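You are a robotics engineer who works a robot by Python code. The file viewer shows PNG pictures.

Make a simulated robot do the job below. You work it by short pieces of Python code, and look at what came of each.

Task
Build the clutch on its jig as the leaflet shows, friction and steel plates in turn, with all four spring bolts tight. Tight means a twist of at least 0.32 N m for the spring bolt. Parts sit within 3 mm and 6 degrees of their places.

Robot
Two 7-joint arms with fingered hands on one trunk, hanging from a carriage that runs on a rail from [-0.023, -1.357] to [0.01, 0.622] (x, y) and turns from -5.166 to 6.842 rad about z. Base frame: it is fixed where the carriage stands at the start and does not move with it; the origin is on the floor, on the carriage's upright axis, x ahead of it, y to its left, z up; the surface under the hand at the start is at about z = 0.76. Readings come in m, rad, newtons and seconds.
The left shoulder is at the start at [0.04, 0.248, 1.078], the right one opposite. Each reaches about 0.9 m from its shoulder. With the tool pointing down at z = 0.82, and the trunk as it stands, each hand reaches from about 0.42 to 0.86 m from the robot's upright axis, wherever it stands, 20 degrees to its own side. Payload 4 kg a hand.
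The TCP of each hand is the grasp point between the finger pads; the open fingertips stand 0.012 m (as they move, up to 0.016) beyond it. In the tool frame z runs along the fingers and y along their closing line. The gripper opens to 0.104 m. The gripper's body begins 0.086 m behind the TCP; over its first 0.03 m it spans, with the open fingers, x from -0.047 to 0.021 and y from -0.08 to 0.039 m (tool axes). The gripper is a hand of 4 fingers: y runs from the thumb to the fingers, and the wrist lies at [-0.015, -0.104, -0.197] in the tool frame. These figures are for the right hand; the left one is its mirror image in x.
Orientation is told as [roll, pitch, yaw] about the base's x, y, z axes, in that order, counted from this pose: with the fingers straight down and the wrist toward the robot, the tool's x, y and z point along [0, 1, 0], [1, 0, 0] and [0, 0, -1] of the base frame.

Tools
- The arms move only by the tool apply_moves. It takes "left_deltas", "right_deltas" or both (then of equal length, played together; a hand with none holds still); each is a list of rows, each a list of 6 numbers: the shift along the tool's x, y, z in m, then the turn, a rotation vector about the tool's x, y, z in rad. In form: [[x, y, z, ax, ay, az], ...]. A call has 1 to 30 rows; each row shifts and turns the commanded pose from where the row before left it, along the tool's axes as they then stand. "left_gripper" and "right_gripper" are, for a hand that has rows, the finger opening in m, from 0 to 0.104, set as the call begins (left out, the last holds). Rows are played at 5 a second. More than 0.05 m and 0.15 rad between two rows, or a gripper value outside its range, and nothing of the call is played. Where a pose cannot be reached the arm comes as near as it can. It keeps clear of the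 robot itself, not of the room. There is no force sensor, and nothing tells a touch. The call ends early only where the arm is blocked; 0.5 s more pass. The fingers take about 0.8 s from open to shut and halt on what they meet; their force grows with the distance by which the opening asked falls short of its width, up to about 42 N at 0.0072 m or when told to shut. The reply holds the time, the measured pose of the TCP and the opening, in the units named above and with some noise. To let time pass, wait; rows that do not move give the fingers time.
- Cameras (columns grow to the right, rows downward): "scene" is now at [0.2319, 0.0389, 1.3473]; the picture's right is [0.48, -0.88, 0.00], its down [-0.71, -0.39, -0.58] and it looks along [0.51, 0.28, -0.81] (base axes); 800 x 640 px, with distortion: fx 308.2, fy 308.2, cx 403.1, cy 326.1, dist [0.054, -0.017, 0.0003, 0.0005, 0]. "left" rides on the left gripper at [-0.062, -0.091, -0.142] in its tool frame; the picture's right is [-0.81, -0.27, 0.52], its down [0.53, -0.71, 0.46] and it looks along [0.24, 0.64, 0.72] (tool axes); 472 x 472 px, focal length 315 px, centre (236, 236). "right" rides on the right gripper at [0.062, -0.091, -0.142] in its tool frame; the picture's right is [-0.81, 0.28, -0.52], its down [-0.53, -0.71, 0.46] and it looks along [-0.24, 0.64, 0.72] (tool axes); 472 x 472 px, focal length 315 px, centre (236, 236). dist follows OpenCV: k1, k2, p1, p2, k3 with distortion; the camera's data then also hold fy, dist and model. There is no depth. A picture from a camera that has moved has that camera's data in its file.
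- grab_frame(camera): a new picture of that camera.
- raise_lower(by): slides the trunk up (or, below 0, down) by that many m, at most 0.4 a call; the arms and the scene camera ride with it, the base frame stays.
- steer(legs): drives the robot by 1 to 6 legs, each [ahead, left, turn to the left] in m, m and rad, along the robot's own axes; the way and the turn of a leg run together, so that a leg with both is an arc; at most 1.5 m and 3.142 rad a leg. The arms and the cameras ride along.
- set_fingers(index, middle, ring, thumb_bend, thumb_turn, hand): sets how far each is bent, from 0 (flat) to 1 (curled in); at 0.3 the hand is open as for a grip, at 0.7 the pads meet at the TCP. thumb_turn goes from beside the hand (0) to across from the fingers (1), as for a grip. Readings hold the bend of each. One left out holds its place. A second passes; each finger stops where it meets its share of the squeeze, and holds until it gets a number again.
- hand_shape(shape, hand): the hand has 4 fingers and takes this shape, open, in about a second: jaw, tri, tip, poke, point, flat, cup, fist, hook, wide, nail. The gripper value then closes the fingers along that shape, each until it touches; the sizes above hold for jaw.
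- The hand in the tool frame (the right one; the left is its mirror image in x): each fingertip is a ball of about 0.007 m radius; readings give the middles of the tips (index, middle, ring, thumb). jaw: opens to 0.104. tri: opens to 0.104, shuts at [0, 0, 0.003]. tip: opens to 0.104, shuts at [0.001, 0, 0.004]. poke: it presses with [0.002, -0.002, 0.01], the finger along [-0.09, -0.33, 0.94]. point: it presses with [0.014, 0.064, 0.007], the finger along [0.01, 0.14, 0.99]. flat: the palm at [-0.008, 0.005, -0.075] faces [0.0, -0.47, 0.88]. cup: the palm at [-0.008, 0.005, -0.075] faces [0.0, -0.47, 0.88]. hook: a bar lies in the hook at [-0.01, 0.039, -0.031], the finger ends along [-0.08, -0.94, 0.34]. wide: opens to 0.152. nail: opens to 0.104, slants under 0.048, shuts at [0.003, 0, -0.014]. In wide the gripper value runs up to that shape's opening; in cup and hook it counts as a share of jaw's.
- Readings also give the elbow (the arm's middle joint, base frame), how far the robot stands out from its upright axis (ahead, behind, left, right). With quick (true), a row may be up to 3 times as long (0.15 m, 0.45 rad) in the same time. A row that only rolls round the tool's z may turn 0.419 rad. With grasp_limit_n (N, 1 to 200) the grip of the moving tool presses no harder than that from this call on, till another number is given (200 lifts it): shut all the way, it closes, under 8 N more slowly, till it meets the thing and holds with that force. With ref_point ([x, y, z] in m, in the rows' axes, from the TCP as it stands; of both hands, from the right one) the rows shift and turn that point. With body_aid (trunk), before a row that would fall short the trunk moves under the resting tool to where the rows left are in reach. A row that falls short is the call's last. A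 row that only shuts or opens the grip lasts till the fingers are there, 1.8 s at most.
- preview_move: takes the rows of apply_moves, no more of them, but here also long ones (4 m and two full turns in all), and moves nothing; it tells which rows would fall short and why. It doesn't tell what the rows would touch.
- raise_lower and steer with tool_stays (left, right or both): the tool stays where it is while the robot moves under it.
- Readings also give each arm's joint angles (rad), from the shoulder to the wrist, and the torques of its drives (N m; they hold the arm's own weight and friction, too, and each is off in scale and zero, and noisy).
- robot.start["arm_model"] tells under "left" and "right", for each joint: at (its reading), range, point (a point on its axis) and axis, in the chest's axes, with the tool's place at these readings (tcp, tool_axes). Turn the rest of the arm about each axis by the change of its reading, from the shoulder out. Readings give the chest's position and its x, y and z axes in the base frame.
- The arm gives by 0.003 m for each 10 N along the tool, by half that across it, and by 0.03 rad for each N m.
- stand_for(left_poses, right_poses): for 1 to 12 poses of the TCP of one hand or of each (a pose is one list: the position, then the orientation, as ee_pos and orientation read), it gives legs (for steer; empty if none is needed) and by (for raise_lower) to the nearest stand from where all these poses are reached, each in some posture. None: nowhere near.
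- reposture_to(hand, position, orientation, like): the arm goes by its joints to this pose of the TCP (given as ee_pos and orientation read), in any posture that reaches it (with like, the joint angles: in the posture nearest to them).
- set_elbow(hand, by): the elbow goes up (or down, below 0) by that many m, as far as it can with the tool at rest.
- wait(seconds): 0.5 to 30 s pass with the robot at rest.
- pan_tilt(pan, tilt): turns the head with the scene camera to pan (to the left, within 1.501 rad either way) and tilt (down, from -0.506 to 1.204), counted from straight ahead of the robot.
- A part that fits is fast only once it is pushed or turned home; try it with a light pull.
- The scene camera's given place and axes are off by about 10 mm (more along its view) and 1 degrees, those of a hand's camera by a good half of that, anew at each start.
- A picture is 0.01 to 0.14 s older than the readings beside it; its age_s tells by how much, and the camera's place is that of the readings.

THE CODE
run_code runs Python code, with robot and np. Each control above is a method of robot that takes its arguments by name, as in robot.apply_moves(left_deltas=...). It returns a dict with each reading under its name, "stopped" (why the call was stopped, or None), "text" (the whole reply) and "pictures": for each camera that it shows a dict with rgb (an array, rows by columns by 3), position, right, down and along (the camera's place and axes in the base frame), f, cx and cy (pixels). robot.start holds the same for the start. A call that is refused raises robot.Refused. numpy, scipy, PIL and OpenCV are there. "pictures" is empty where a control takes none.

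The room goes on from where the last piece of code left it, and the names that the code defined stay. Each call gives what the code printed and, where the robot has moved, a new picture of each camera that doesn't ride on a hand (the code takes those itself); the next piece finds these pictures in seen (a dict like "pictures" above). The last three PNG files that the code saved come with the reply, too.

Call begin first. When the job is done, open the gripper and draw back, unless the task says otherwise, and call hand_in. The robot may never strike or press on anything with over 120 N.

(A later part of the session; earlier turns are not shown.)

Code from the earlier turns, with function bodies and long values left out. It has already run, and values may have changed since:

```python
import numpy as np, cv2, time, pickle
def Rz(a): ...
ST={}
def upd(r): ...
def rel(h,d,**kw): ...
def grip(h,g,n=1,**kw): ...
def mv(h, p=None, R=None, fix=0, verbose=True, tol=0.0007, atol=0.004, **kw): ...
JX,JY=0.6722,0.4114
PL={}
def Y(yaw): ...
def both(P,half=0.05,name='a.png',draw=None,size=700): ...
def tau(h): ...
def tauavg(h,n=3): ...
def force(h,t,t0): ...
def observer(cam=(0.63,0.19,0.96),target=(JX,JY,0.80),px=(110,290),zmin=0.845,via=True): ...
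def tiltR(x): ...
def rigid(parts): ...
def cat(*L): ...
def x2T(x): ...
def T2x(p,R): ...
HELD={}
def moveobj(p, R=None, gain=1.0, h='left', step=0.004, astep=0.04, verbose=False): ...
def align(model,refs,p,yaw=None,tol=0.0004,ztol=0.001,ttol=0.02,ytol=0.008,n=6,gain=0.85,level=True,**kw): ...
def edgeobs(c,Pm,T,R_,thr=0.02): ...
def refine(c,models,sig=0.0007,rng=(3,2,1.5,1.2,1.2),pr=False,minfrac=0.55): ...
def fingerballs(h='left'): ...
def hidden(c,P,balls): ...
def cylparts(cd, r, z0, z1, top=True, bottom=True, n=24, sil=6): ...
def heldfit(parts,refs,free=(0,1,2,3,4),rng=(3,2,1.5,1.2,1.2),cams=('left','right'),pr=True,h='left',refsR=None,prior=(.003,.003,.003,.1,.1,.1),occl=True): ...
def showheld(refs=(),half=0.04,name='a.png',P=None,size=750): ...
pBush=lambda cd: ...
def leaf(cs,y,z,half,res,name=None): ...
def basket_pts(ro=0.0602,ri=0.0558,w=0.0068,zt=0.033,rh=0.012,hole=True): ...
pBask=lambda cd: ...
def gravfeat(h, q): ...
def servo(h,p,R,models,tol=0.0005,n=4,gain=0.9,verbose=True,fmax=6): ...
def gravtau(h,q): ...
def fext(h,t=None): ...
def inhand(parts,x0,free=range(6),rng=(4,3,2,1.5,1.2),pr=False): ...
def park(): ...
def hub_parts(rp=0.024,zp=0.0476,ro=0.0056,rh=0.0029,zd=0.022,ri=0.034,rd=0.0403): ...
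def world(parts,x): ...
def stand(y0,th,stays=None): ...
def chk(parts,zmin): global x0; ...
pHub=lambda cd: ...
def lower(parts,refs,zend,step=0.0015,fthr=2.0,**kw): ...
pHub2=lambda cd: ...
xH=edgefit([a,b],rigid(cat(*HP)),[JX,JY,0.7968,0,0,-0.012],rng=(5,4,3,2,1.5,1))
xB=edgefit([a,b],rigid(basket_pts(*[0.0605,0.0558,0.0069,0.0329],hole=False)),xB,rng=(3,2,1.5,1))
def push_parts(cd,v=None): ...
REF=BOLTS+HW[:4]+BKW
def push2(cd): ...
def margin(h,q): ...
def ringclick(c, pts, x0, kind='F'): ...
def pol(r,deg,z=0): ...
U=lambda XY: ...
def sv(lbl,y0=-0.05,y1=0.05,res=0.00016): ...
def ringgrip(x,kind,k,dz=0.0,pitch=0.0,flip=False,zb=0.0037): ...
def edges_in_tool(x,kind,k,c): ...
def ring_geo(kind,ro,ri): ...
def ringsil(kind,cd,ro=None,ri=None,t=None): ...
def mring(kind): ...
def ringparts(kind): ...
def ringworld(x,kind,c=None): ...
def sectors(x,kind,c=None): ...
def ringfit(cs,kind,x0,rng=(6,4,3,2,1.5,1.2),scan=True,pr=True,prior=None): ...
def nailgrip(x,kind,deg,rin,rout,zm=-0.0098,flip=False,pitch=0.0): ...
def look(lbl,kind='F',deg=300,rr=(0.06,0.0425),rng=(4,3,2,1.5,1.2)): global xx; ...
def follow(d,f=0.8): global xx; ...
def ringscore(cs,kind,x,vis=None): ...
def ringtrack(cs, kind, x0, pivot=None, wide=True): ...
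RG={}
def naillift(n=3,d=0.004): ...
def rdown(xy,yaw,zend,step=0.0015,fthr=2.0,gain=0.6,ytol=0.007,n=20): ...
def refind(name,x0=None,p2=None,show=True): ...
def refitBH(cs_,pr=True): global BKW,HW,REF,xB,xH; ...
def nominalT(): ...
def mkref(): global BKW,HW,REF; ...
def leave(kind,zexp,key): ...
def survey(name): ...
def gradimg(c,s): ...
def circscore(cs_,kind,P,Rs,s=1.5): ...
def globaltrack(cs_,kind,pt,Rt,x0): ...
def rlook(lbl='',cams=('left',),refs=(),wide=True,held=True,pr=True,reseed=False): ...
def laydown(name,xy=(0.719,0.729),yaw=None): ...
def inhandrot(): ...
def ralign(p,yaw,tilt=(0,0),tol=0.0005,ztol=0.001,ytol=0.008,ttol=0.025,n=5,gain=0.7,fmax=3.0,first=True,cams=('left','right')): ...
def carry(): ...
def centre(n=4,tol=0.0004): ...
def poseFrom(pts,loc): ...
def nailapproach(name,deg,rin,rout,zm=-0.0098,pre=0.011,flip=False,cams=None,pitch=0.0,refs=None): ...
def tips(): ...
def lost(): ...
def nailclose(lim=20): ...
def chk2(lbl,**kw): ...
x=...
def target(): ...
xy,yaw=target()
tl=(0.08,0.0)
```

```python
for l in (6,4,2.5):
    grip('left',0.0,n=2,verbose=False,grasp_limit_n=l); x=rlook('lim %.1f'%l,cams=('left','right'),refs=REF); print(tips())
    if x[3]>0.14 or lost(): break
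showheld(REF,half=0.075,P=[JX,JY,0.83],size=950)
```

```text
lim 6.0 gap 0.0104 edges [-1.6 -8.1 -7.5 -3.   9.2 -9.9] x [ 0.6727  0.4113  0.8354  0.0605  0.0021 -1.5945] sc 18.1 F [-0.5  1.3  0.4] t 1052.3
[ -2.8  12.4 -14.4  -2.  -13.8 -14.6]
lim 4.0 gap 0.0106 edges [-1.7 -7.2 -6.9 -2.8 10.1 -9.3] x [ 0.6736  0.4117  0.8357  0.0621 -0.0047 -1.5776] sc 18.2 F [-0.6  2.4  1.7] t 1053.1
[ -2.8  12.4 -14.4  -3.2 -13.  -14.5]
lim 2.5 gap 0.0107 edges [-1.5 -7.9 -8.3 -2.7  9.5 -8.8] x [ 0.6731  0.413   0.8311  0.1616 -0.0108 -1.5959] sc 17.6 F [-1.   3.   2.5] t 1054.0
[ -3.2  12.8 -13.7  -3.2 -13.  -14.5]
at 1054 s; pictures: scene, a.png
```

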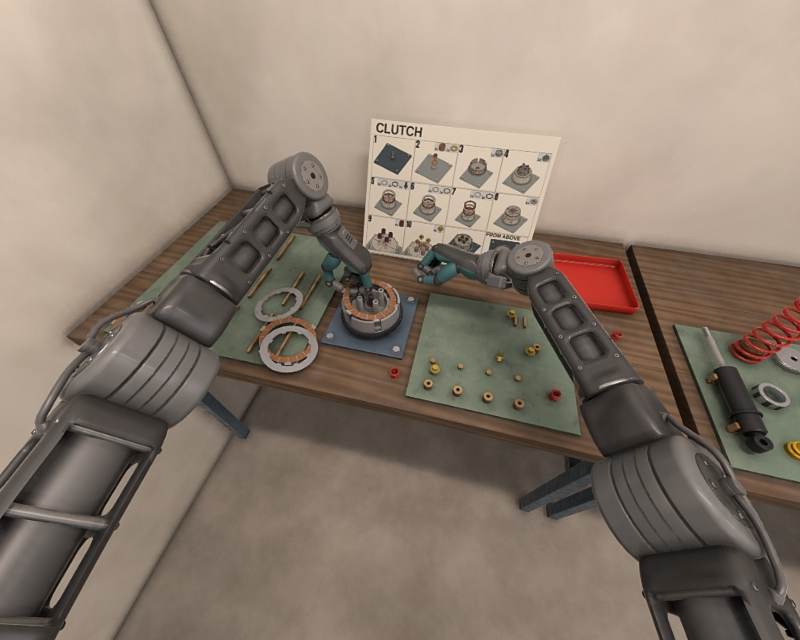

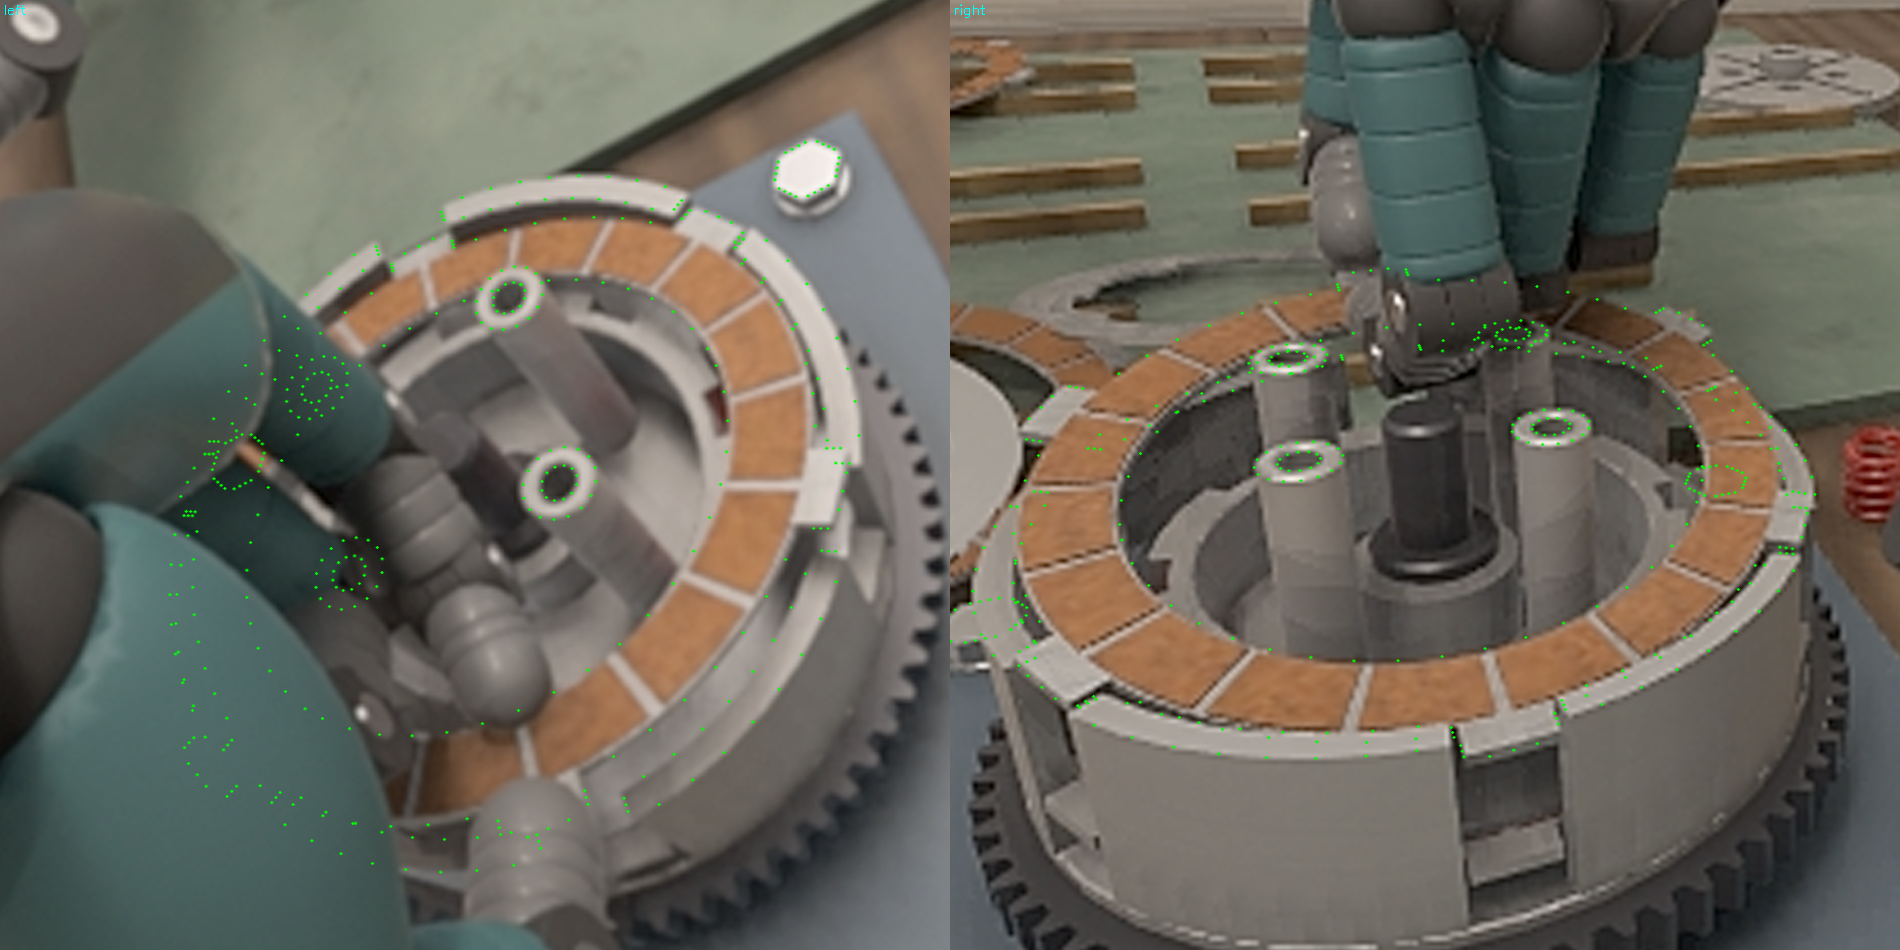

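```python
rel('left',[0,0,0.001],verbose=False); rlook('u',cams=('left','right'),refs=REF)
print(centre(n=4,tol=0.0005),tips())
x=HELD['x']
if not lost() and np.linalg.norm(x[:2]-xy)<0.001:
    grip('left',0.023,n=2,verbose=False,grasp_limit_n=5); print('opened',fext('left'),ST['left_finger_gap'])
a,b=both([JX,JY,0.82],half=0.075,size=950)
```

```text
u gap 0.0107 edges [-2.  -7.5 -8.5 -3.1 10.  -8.9] x [ 0.673   0.4119  0.8324  0.1686 -0.0131 -1.5907] sc 17.3 F [0.1 1.5 2.6] t 1054.6
c gap 0.0107 edges [-1.9 -7.4 -8.5 -3.  10.1 -8.9] x [ 0.6729  0.4119  0.8324  0.17   -0.0161 -1.593 ] sc 17.0 F [-0.1  1.4  2.6] t 1054.9
c gap 0.0107 edges [-1.8 -7.5 -7.6 -2.9  9.9 -8.2] x [ 0.6729  0.4101  0.8326  0.1579 -0.0122 -1.5942] sc 17.4 F [-0.2 -0.  -0.2] t 1055.6
c gap 0.0107 edges [-1.8 -7.7 -8.5 -2.8  9.8 -8.9] x [ 0.6723  0.4116  0.8321  0.1718 -0.0092 -1.5932] sc 17.5 F [-0.6 -0.7  1.1] t 1056.2
c gap 0.0107 edges [-1.8 -7.8 -8.6 -2.9  9.6 -9.1] x [ 0.6724  0.4115  0.8326  0.1672 -0.0115 -1.5946] sc 17.7 F [-0.3 -0.2  0.7] t 1056.5
True [ -3.2  12.8 -13.7  -2.9 -13.4 -15.3]
opened [-1.5047  0.8477  2.5747] 0.0231
at 1058 s; pictures: scene, a.png
```

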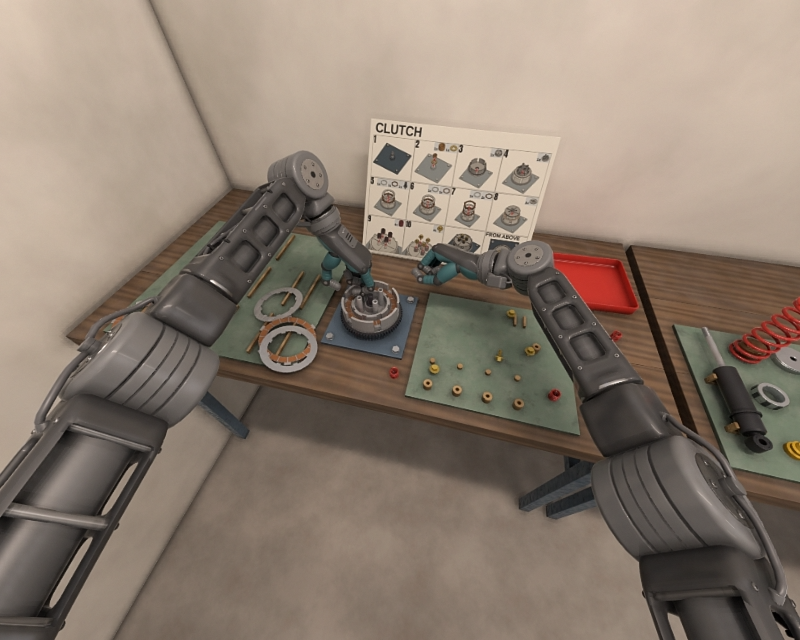

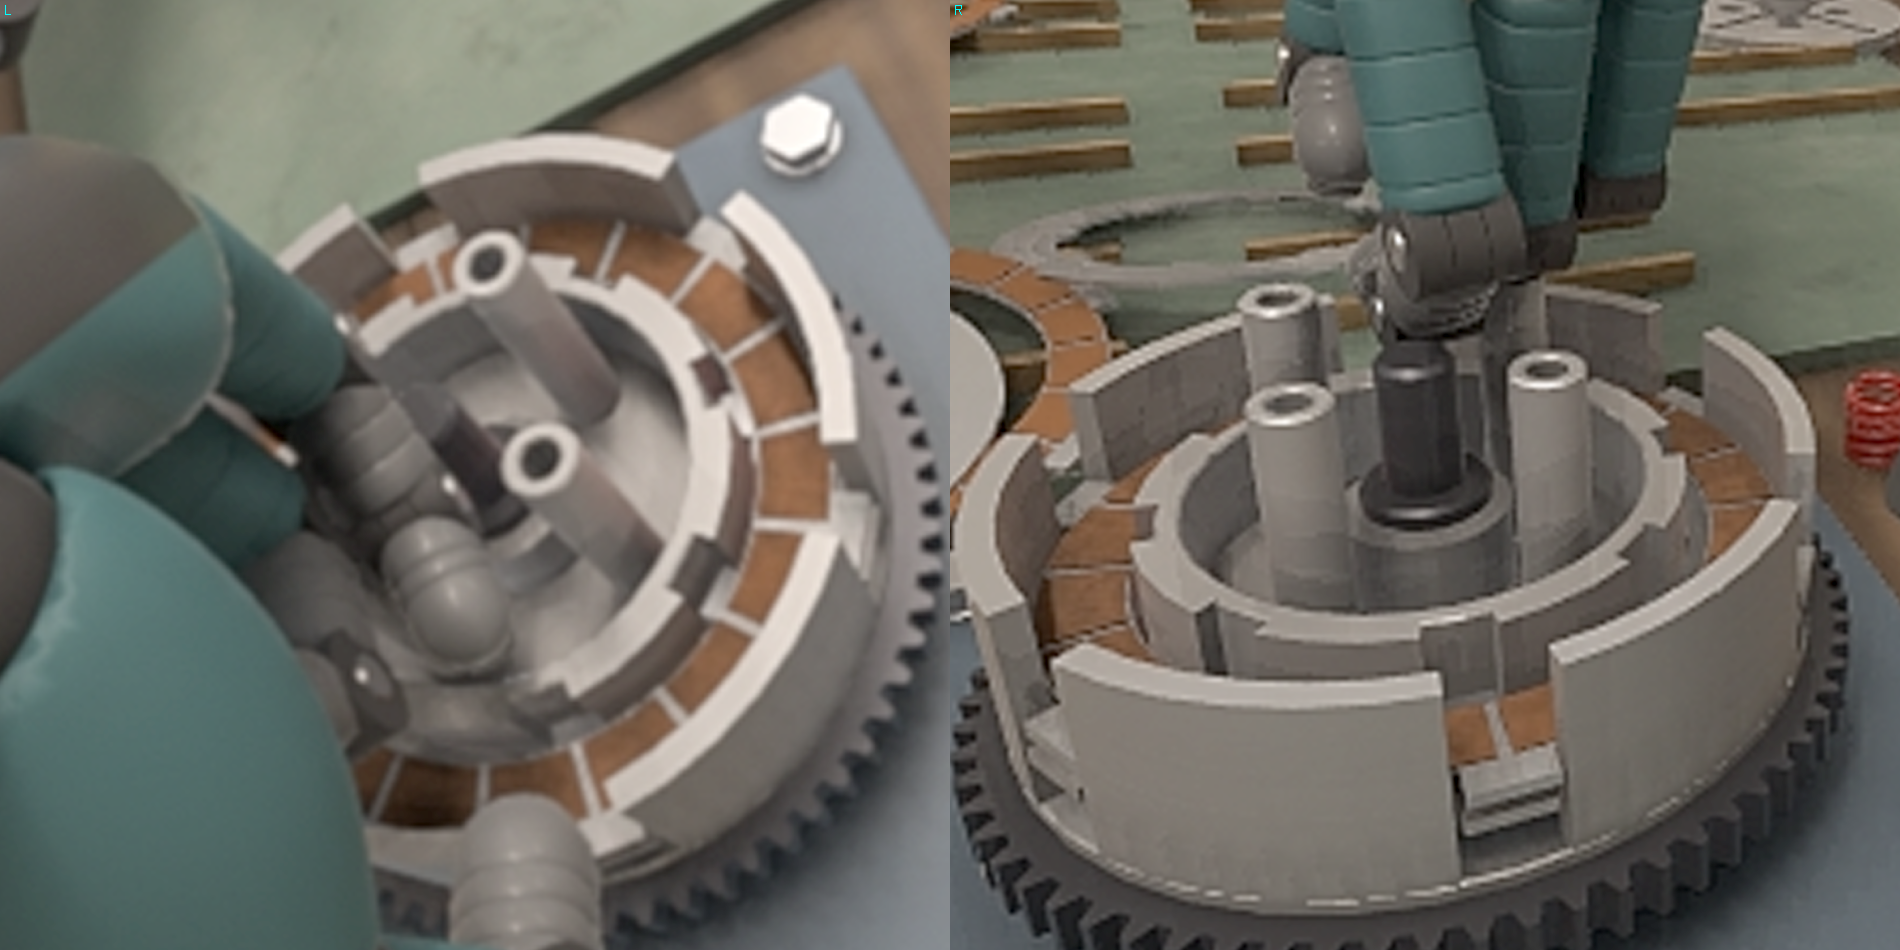

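```python
leave('F',0.8085,'F2')
mv('left',[0.64,0.52,0.90],Y(-0.6),verbose=False)
vs=survey('S2')
mv('left',[0.635,0.585,0.85],Y(0.8),verbose=False)
RG['side']='A'
x=nailapproach('S2',270,0.0383,0.0548,cams=vs,zm=-0.0104); print(tips())
showheld(half=0.07,size=900)
```

```text
fit [ 0.6726  0.4118  0.7924 -0.0012  0.0002  1.5382] n 277 med 0.4
fit [ 0.672   0.4115  0.7976  0.0008 -0.0012 -0.0701] n 395 med 0.33
fit [0.6734 0.4114 0.8082 0.0033 0.0063 1.538 ] n 207 med 0.44
fit [ 0.6587  0.6253  0.7793 -0.1714  0.0436 -0.2967] n 330 med 0.3
fit [ 0.6584  0.6251  0.7795 -0.1714  0.0419 -0.2956] n 621 med 0.42
[0.6425 0.5805 0.7765] [-0.0099  0.1761  1.2743]
servo err [-0.2  0.1  0.6]
open gap 0.0274 edges [-2.4 -8.2 -8.8 -2.4  8.3 -8.9] x [ 0.6591  0.6261  0.7782 -0.1677  0.0329 -0.293 ] sc 10.5 F [ 0.4 -0.2 -0.3] t 1074.4
[ -2.4  20.6 -13.3  -1.9 -22.2 -14.9]
at 1074 s; pictures: scene, b.png, a.png
```

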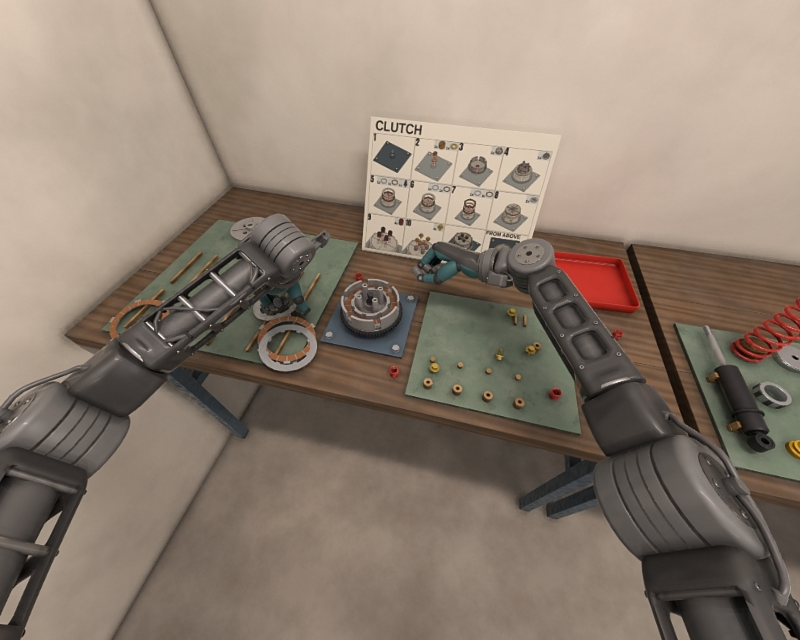

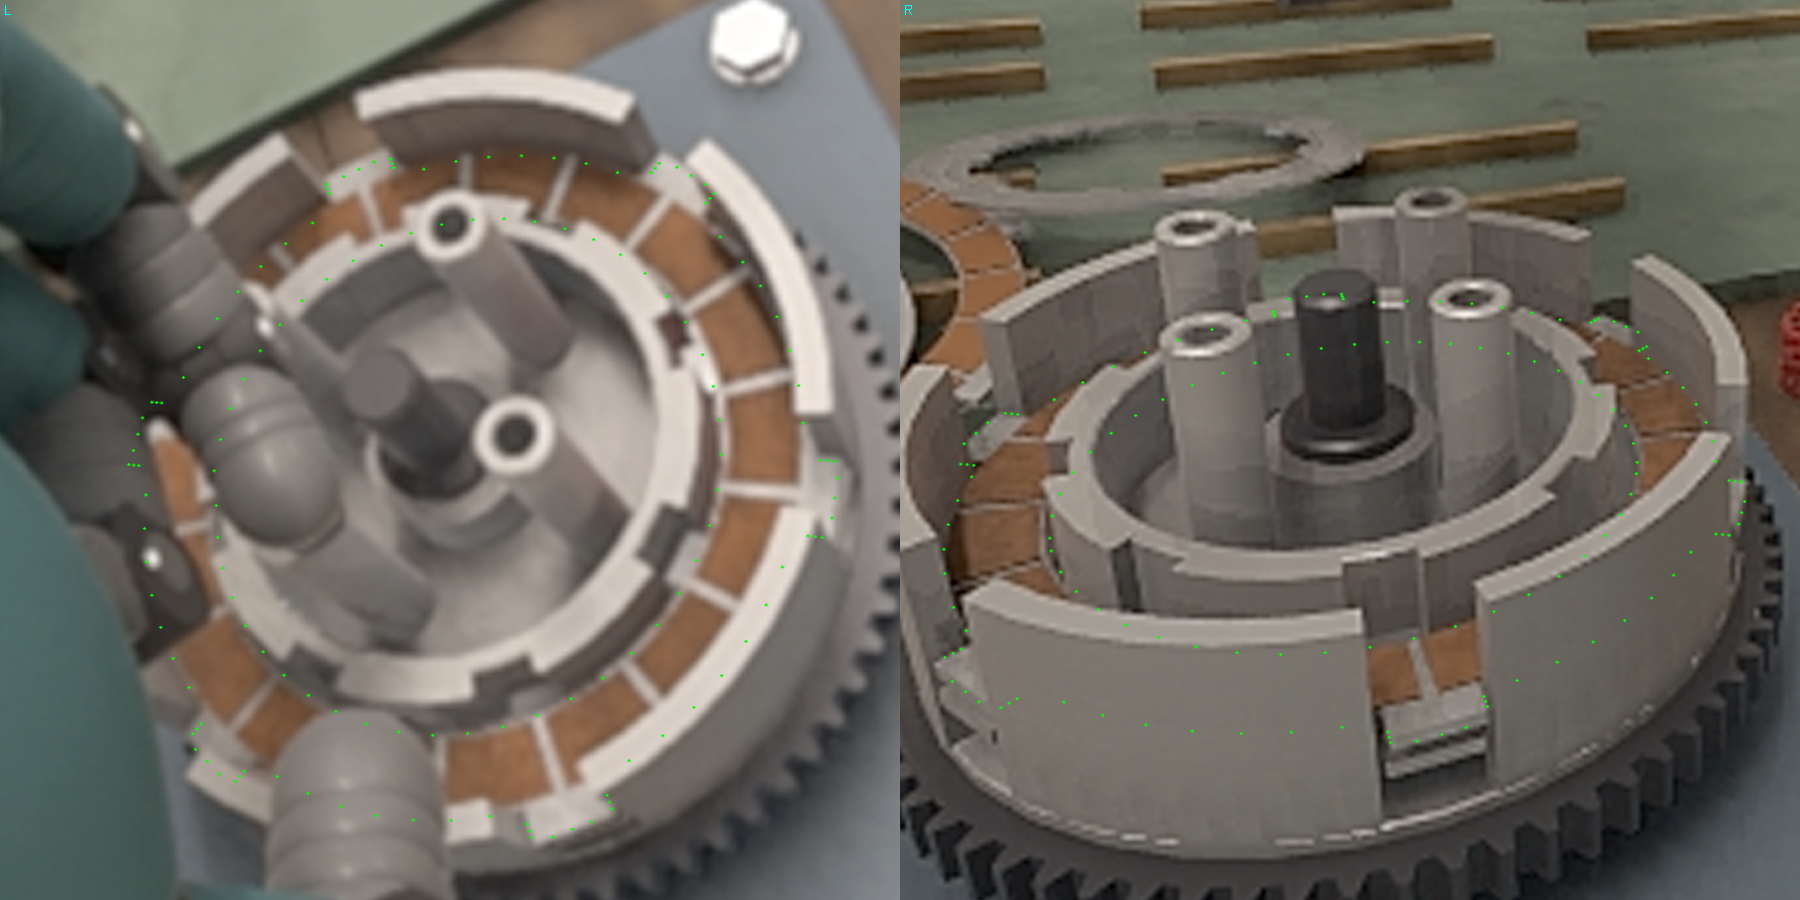

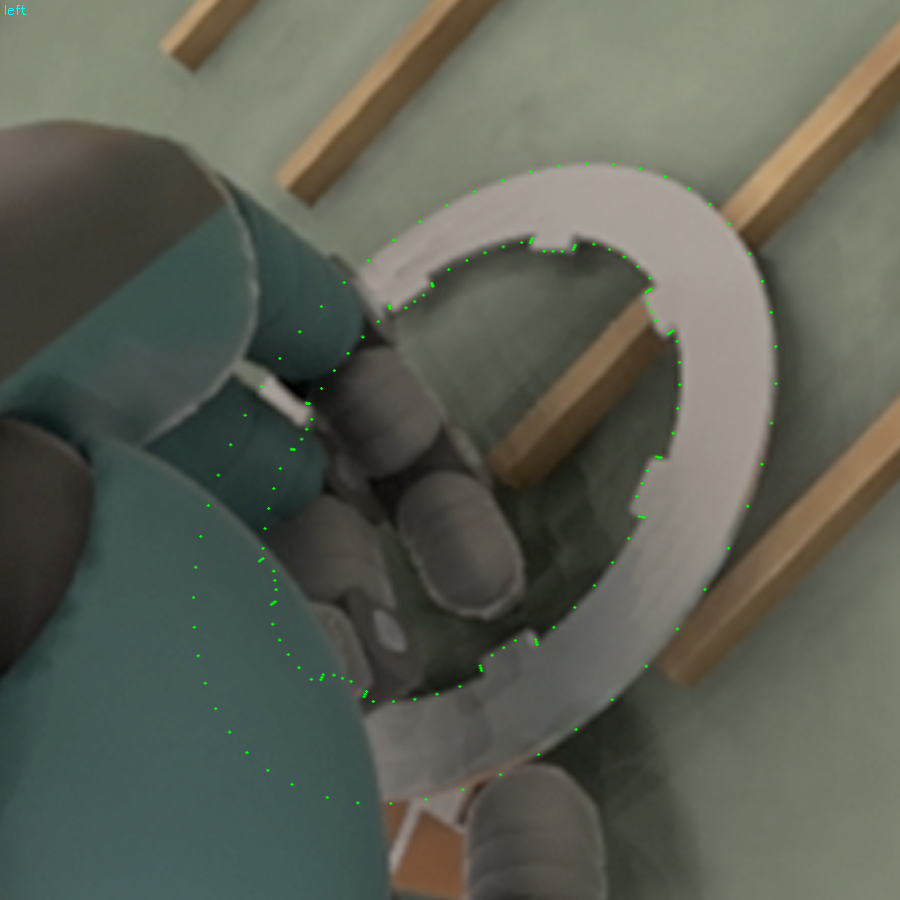

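```python
rel('left',[0,0,-0.0009],verbose=False); rlook('open',held=False,wide=False)
def nailclose(lim=10):
    w=RG['rr'][0]-RG['rr'][1]; RG['shut']=False
    for g,l in ((w+0.0025,5),(w-0.0025,5),(w-0.0065,5),(max(0,w-0.0105),7),(0,lim)):
        grip('left',g,n=2,verbose=False,grasp_limit_n=l); RG['shut']=g<w-0.005; x=rlook('%.4f'%g,wide=True); print('     tips',tips())
    return x
x=nailclose(10); print(inhandrot(),lost())
showheld(half=0.07,size=900)
```

```text
open gap 0.0274 edges [-3.2 -7.7 -9.7 -3.2  8.8 -9.7] x [ 0.6577  0.624   0.778  -0.1699  0.0291 -0.2907] sc 10.4 F [ 0.2 -0.1 -0. ] t 1074.9
0.0190 gap 0.0182 edges [-3.2 -7.8 -9.6 -3.2  8.6 -9.7] x [ 0.6577  0.624   0.778  -0.1701  0.0258 -0.2906] sc 9.8 F [ 0.3  0.2 -0.1] t 1076.3
     tips [ -1.8  17.1 -12.9  -3.5 -18.  -14.5]
0.0140 gap 0.014 edges [-3.4 -8.2 -8.9 -3.4  8.3 -9.1] x [ 0.658   0.6235  0.7778 -0.1646  0.026  -0.2947] sc 9.2 F [ 0.5  0.3 -0.6] t 1077.2
     tips [ -3.   13.4 -14.2  -2.2 -13.8 -15.3]
0.0100 gap 0.0124 edges [-3.2 -8.  -7.7 -3.3  8.5 -8. ] x [ 0.6582  0.6236  0.777  -0.1594  0.0186 -0.3006] sc 9.8 F [0.4 0.2 0.1] t 1077.8
     tips [ -3.   13.4 -14.2  -3.5 -12.8 -14.5]
0.0060 gap 0.0111 edges [-3.  -8.  -6.9 -3.4  8.5 -7.3] x [ 0.6586  0.6233  0.7766 -0.1581  0.0095 -0.3139] sc 10.0 F [0.  0.4 0.1] t 1078.5
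     tips [ -3.   13.4 -14.2  -3.5 -12.8 -14.5]
0.0000 gap 0.0111 edges [-3.2 -8.2 -7.2 -3.5  8.3 -7.5] x [ 0.6586  0.6232  0.7768 -0.1566  0.0148 -0.3116] sc 10.0 F [0.2 0.6 0.2] t 1079.1
     tips [ -4.6  13.  -12.2  -3.5 -12.8 -14.5]
[-0.023 -0.018  0.021] False
at 1079 s; pictures: scene, a.png
```

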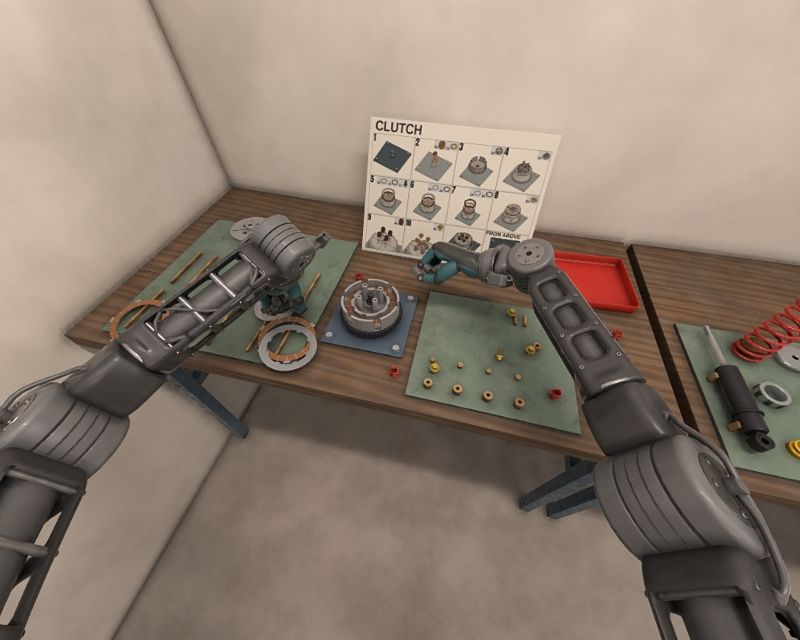

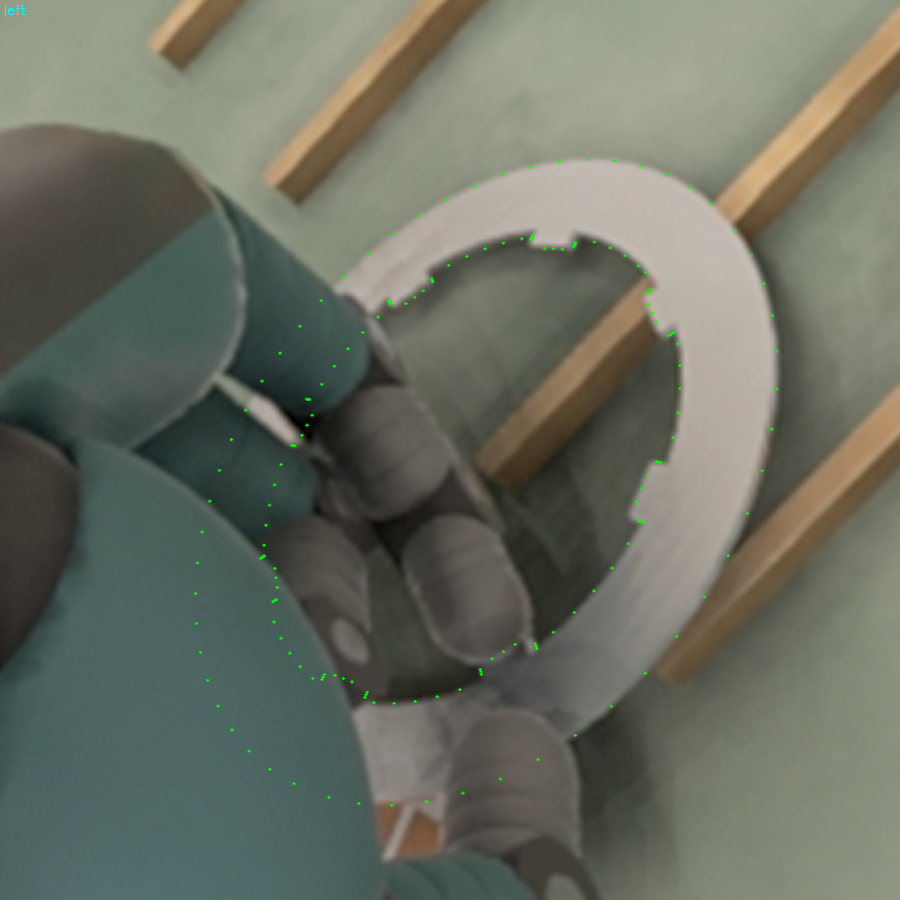

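```python
grip('left',0.0275,n=2,verbose=False,grasp_limit_n=5); RG['shut']=False
x=rlook('open',held=False); 
pg,Rg=nailgrip(x,'S',270,0.0383,0.0548,zm=-0.0118,pitch=0.03); PL['S2']=x
c=servo('left',pg,Rg,sectors(x,'S'),tol=0.0005,n=5,gain=0.6,fmax=3.5); HELD['x']=x
rlook('open',held=False,wide=False); print(tips())
x=nailclose(10); print(inhandrot(),lost())
showheld(half=0.07,size=900)
```

```text
open gap 0.0276 edges [-2.9 -8.2 -9.  -3.4  8.3 -9.2] x [ 0.6588  0.6231  0.7778 -0.1617  0.0381 -0.3217] sc 10.5 F [ 0.3  0.2 -0.4] t 1080.4
  servo err mm [-1.1 -0.4  3. ] mrad [-39.  14.  29.] F [ 0.3  0.2 -0.4]
  servo err mm [-0.7 -0.   1.5] mrad [-4.  5. -4.] F [ 0.6 -0.4 -0.7]
  servo err mm [-0.1 -0.1  0. ] mrad [-1. -1. -6.] F [ 0.4 -0.2 -0.1]
open gap 0.0276 edges [ -2.4  -8.9 -12.2  -2.3   7.6 -11.7] x [ 0.6592  0.6241  0.779  -0.1605  0.0357 -0.3204] sc 9.2 F [ 0.4 -0.2 -0.1] t 1081.7
[ -1.2  21.1 -13.5  -3.3 -20.4 -16.2]
0.0190 gap 0.019 edges [ -2.7  -9.3 -12.4  -2.5   7.2 -11.8] x [ 0.6591  0.6237  0.7789 -0.171   0.0286 -0.3169] sc 9.4 F [ 0.2  0.2 -0.4] t 1083.3
     tips [ -2.4  16.2 -14.2  -3.2 -16.8 -15. ]
0.0140 gap 0.014 edges [ -2.9  -8.8 -10.   -2.7   7.7 -10. ] x [ 0.6593  0.6241  0.7785 -0.1361  0.0212 -0.316 ] sc 9.3 F [0.2 0.2 0.2] t 1084.4
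     tips [ -2.4  12.7 -15.4  -2.1 -14.1 -16. ]
0.0100 gap 0.0113 edges [-2.9 -9.1 -8.  -2.7  7.4 -8.4] x [ 0.6593  0.6238  0.7781 -0.1102  0.015  -0.3181] sc 9.4 F [0.1 0.5 0.1] t 1085.1
     tips [ -3.9  12.1 -14.8  -3.6 -13.5 -16.5]
0.0060 gap 0.0112 edges [-2.8 -9.  -7.8 -2.7  7.5 -8.2] x [ 0.6594  0.6238  0.7779 -0.1094  0.0133 -0.3184] sc 9.4 F [0.2 0.3 0.2] t 1085.7
     tips [ -3.9  12.1 -14.8  -3.6 -13.5 -16.5]
0.0000 gap 0.0112 edges [-2.9 -9.1 -8.1 -2.8  7.4 -8.6] x [ 0.6594  0.6237  0.7782 -0.1099  0.0183 -0.3174] sc 9.4 F [0.2 0.5 0. ] t 1086.3
     tips [ -3.9  12.1 -14.8  -3.6 -13.5 -16.5]
[-0.026 -0.001 -0.008] False
at 1086 s; pictures: scene, a.png
```

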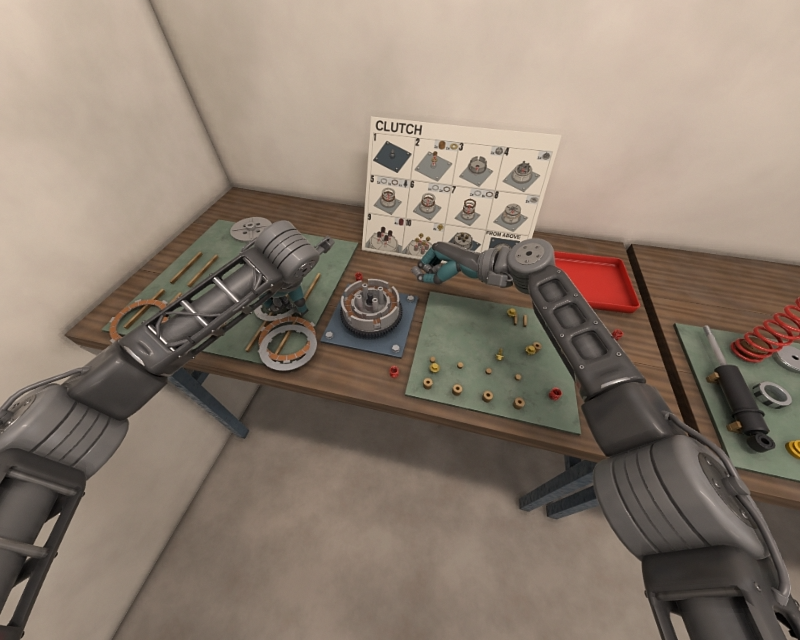

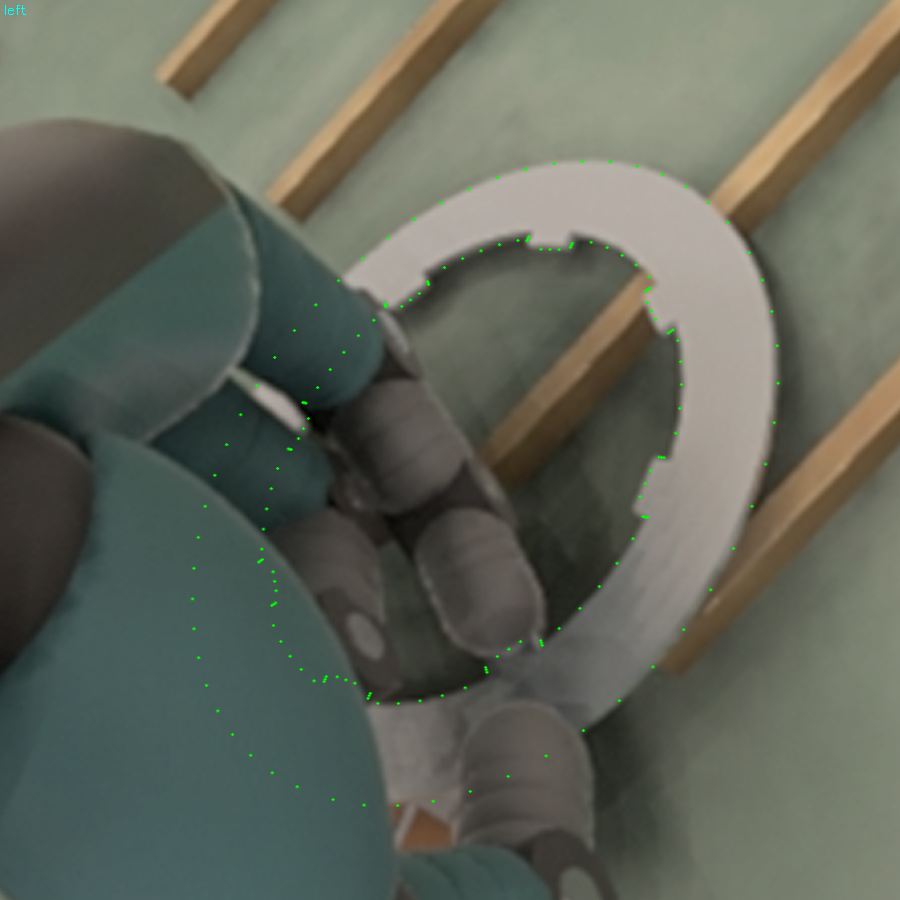

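```python
grip('left',0.0,n=2,verbose=False,grasp_limit_n=16); rlook('16'); print(tips())
for i in range(4):
    rel('left',[0,0,0.004],verbose=False); rlook('up'); print('    ',inhandrot(),tips())
    if lost(): break
for i in range(6):
    if lost(): break
    upd(robot.wait(seconds=1.5)); rlook('wait'); print('    ',inhandrot(),tips())
showheld(half=0.07,size=900)
```

```text
16 gap 0.0112 edges [-2.8 -9.  -7.8 -2.7  7.5 -8.3] x [ 0.6594  0.6238  0.778  -0.1085  0.0159 -0.3182] sc 9.5 F [ 0.1  0.4 -0. ] t 1086.9
[ -3.9  12.1 -14.8  -3.6 -13.5 -16.5]
up gap 0.011 edges [-2.3 -8.2 -7.4 -2.5  8.3 -7. ] x [ 0.6613  0.6241  0.7778 -0.1626  0.0204 -0.3383] sc 9.4 F [ 1.1  0.5 -0.7] t 1087.6
     [ 0.024 -0.016  0.013] [ -3.4  12.2 -12.6  -2.9 -13.4 -16.1]
up gap 0.0108 edges [-2.3 -8.2 -7.9 -2.5  8.3 -6.8] x [ 0.6609  0.6251  0.7801 -0.1889  0.0617 -0.3381] sc 9.1 F [ 0.6  0.4 -0.6] t 1088.1
     [0.064 0.014 0.011] [ -3.8  12.2 -13.6  -2.9 -13.4 -16.1]
up gap 0.0107 edges [-2.3 -8.1 -8.2 -2.4  8.4 -6.7] x [ 0.661   0.6232  0.7829 -0.203   0.1083 -0.3425] sc 8.8 F [ 0.5  0.4 -0.7] t 1088.6
     [0.091 0.053 0.013] [ -3.8  12.2 -13.6  -2.9 -13.4 -16.1]
up gap 0.0107 edges [-2.5 -7.7 -8.3 -2.5  8.7 -6.3] x [ 0.6611  0.6238  0.786  -0.2126  0.1815 -0.3451] sc 8.7 F [ 0.2 -0.1 -0.6] t 1089.4
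     [0.124 0.119 0.01 ] [ -3.8  12.2 -13.6  -2.9 -13.4 -16.1]
wait gap 0.0105 edges [-2.5 -8.  -7.9 -2.1  8.5 -6.7] x [ 0.6597  0.6244  0.7883 -0.1658  0.1668 -0.3121] sc 8.6 F [ 0.3  0.2 -0.6] t 1090.9
     [ 0.073  0.122 -0.022] [ -2.6  12.2 -12.1  -3.1 -13.1 -14.9]
wait gap 0.0105 edges [-2.5 -8.  -7.9 -2.1  8.5 -6.7] x [ 0.6597  0.6244  0.7882 -0.1666  0.1652 -0.3117] sc 8.6 F [ 0.3  0.2 -0.8] t 1092.4
     [ 0.074  0.12  -0.023] [ -2.6  12.2 -12.1  -3.1 -13.1 -14.9]
wait gap 0.0105 edges [-2.6 -8.  -7.9 -2.1  8.5 -6.7] x [ 0.6598  0.6244  0.7882 -0.1661  0.1662 -0.3116] sc 8.5 F [ 0.2 -0.2 -0.6] t 1093.9
     [ 0.073  0.121 -0.023] [ -2.6  12.2 -12.1  -3.1 -13.1 -14.9]
wait gap 0.0105 edges [-2.5 -8.  -7.8 -2.1  8.5 -6.6] x [ 0.6597  0.6244  0.7882 -0.1669  0.1646 -0.3117] sc 8.5 F [ 0.2  0.1 -1.1] t 1095.4
     [ 0.074  0.119 -0.023] [ -2.6  12.2 -12.1  -3.1 -13.1 -14.9]
wait gap 0.0105 edges [-2.5 -8.  -7.8 -2.1  8.5 -6.6] x [ 0.6597  0.6244  0.7881 -0.1675  0.1627 -0.3115] sc 8.6 F [ 0.2  0.2 -1.3] t 1096.9
     [ 0.074  0.117 -0.023] [ -2.6  12.2 -12.1  -3.1 -13.1 -14.9]
wait gap 0.0105 edges [-2.5 -8.  -7.9 -2.1  8.5 -6.7] x [ 0.6597  0.6245  0.7882 -0.1661  0.1652 -0.3123] sc 8.5 F [ 0.2  0.  -0.4] t 1098.4
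     [ 0.073  0.12  -0.022] [ -2.6  12.2 -12.1  -3.1 -13.1 -14.9]
at 1098 s; pictures: scene, a.png
```

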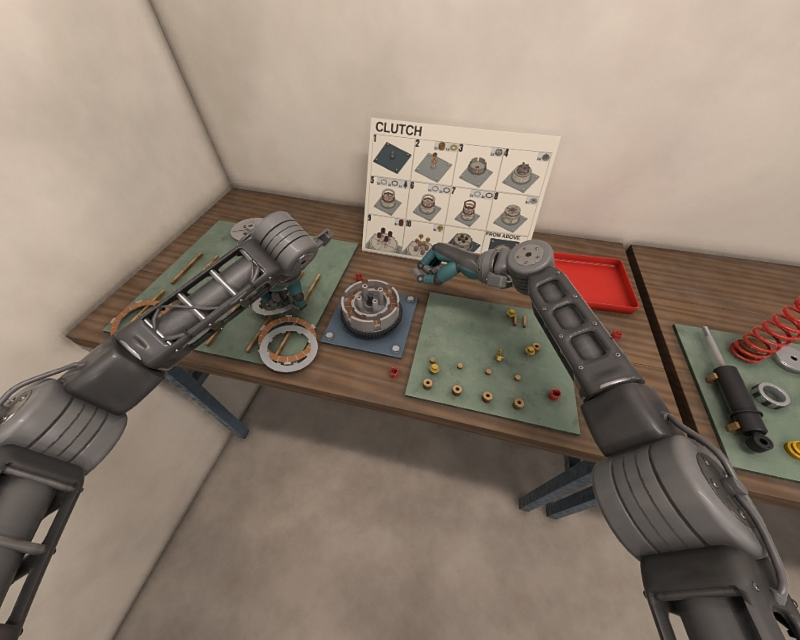

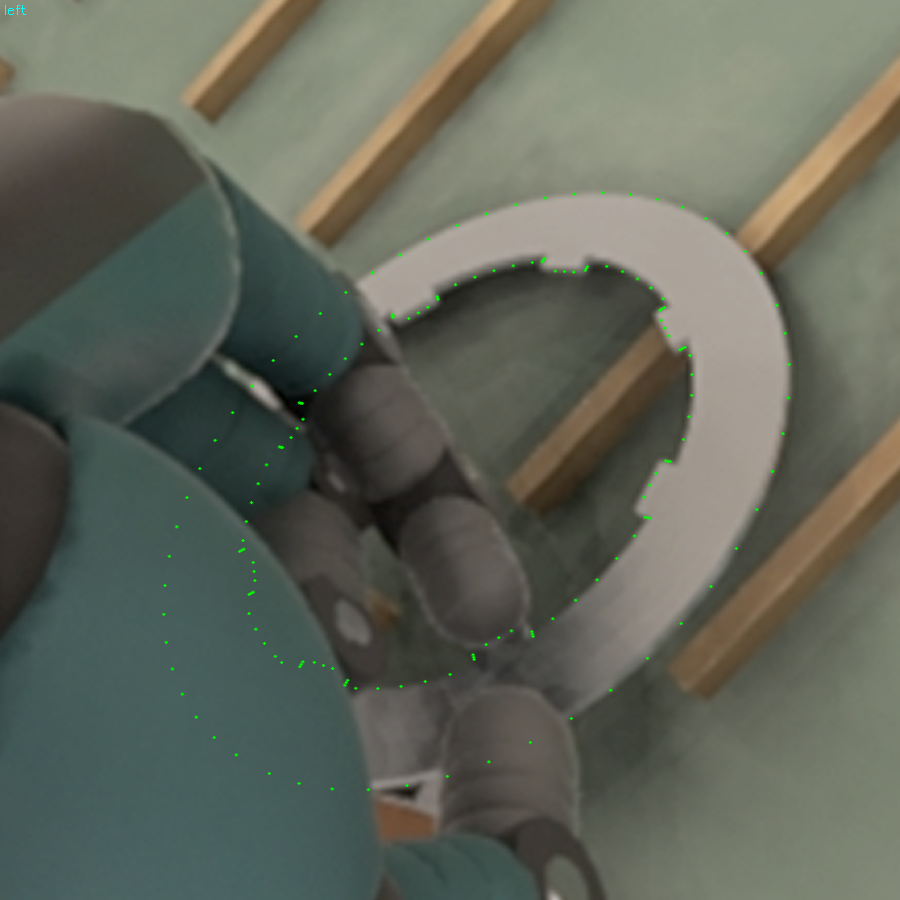

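```python
def chk1(lbl,**kw):
    x=rlook(lbl,**kw); print('     ',inhandrot(),tips())
    if lost(): raise RuntimeError('plate lost')
    return x
xy,yaw=target(); print(xy,yaw)
rel('left',[0,0,0.025],step=0.005,verbose=False); x=chk1('up')
moveobj([0.665,0.60,0.835],Rz(x[5]-0.6),step=0.007,astep=0.07); x=chk1('lvl')
moveobj([0.67,0.54,0.870],Rz(yaw),step=0.009,astep=0.08); x=chk1('turn')
moveobj([xy[0],xy[1]+0.003,0.870],Rz(yaw),step=0.011,astep=0.08); x=chk2('over',refs=REF)
ralign([*xy,0.857],yaw,tilt=(0.01,0.05),tol=0.002,ztol=0.004,ytol=0.02,n=2,first=False)
ralign([*xy,0.840],yaw,tilt=(0.01,0.05),tol=0.001,ztol=0.002,ytol=0.012,n=3,first=False)
showheld(REF,half=0.075,P=[JX,JY,0.83],size=950)
```

```text
[0.672  0.4115] -1.6409060378103768
up gap 0.0105 edges [-2.5 -7.7 -7.4 -2.1  8.8 -6.3] x [ 0.6601  0.6232  0.8132 -0.1627  0.1661 -0.3124] sc 8.1 F [ 0.4 -0.3 -1. ] t 1099.8
      [ 0.069  0.124 -0.023] [ -2.6  12.2 -12.1  -3.1 -13.1 -14.9]
lvl* gap 0.0105 edges [-2.2 -7.6 -7.4 -1.8  8.8 -6.2] x [ 0.6652  0.6016  0.8336 -0.0047 -0.0094 -0.9044] sc 7.0 F [-0.2 -0.2 -0.1] t 1102.4
      [ 0.069  0.115 -0.021] [ -2.6  12.2 -12.1  -3.1 -13.1 -14.9]
turn gap 0.0105 edges [-3.  -6.  -4.6 -2.3 10.4 -3.7] x [ 0.6715  0.5397  0.8682 -0.0116 -0.0104 -1.629 ] sc 7.4 F [-0.1  0.3 -0.7] t 1104.8
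      [ 0.056  0.099 -0.04 ] [ -2.6  12.2 -12.1  -3.1 -13.1 -14.9]
Traceback (most recent call last):
  File "code174", line 8, in <module>
    moveobj([0.67,0.54,0.870],Rz(yaw),step=0.009,astep=0.08); x=chk1('turn')
                                                                ~~~~^^^^^^^^
  File "code174", line 3, in chk1
    if lost(): raise RuntimeError('plate lost')
               ^^^^^^^^^^^^^^^^^^^^^^^^^^^^^^^^
RuntimeError: plate lost
at 1105 s; pictures: scene
```

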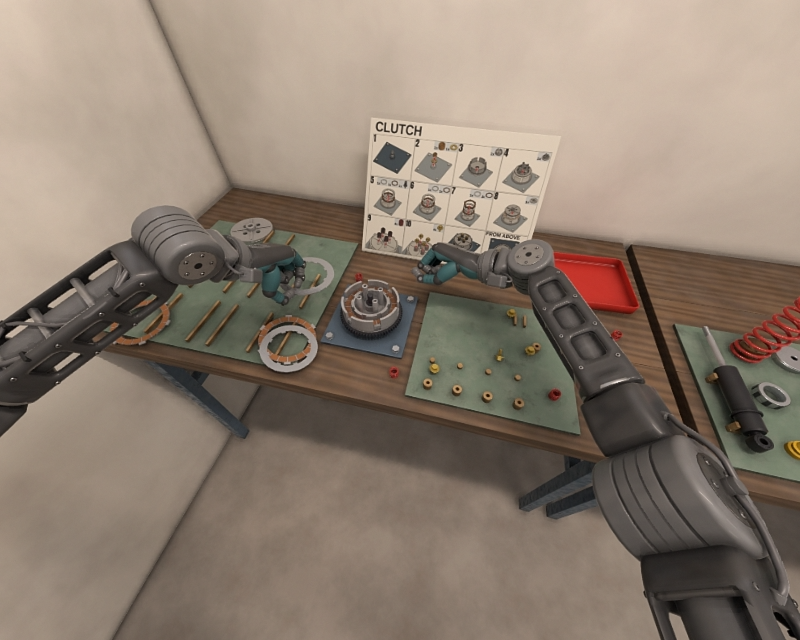

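```python
pn,Rn=nominalT(); p_,R_=HELD['T']; pv=np.array([-0.0025,0.0002,-0.0074]); HELD['T']=(pv-R_@pol(np.mean(RG['rr']),RG['deg'],-0.0008),R_)
x=chk2('re')
moveobj([xy[0],xy[1]+0.003,0.870],Rz(yaw),step=0.011,astep=0.08); x=chk2('over',refs=REF)
ralign([*xy,0.857],yaw,tilt=(0.01,0.05),tol=0.002,ztol=0.004,ytol=0.02,n=2,first=False)
ralign([*xy,0.840],yaw,tilt=(0.01,0.05),tol=0.001,ztol=0.002,ytol=0.012,n=3,first=False)
showheld(REF,half=0.075,P=[JX,JY,0.83],size=950)
```

```text
re gap 0.0105 edges [-2.8 -9.4 -9.2 -2.4  7.  -8. ] x [ 0.6678  0.5397  0.8717  0.009   0.0031 -1.6484] sc 15.3 F [-0.1  0.3 -0.7] t 1104.8
      [ 0.072  0.118 -0.021] [ -2.6  12.2 -12.1  -3.1 -13.1 -14.9]
over gap 0.0105 edges [-2.4 -8.4 -8.6 -2.1  8.1 -7.4] x [ 0.6732  0.415   0.869   0.0055  0.0033 -1.6409] sc 17.3 F [ 0.9 -0.3 -1.3] t 1107.7
      [ 0.073  0.125 -0.018] [ -2.6  12.2 -12.1  -3.1 -13.1 -14.9]
al gap 0.0105 edges [-2.8 -8.3 -8.4 -2.3  8.2 -7.2] x [ 0.6717  0.4105  0.8565  0.0061  0.0487 -1.6345] sc 17.2 F [ 0.9 -0.6 -1. ] t 1108.7
al gap 0.0105 edges [-2.9 -8.5 -8.6 -2.5  8.  -7.4] x [ 0.6723  0.4121  0.8401  0.0066  0.0496 -1.6344] sc 18.8 F [-0.6  0.3 -0.2] t 1109.8
at 1110 s; pictures: scene, a.png
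```

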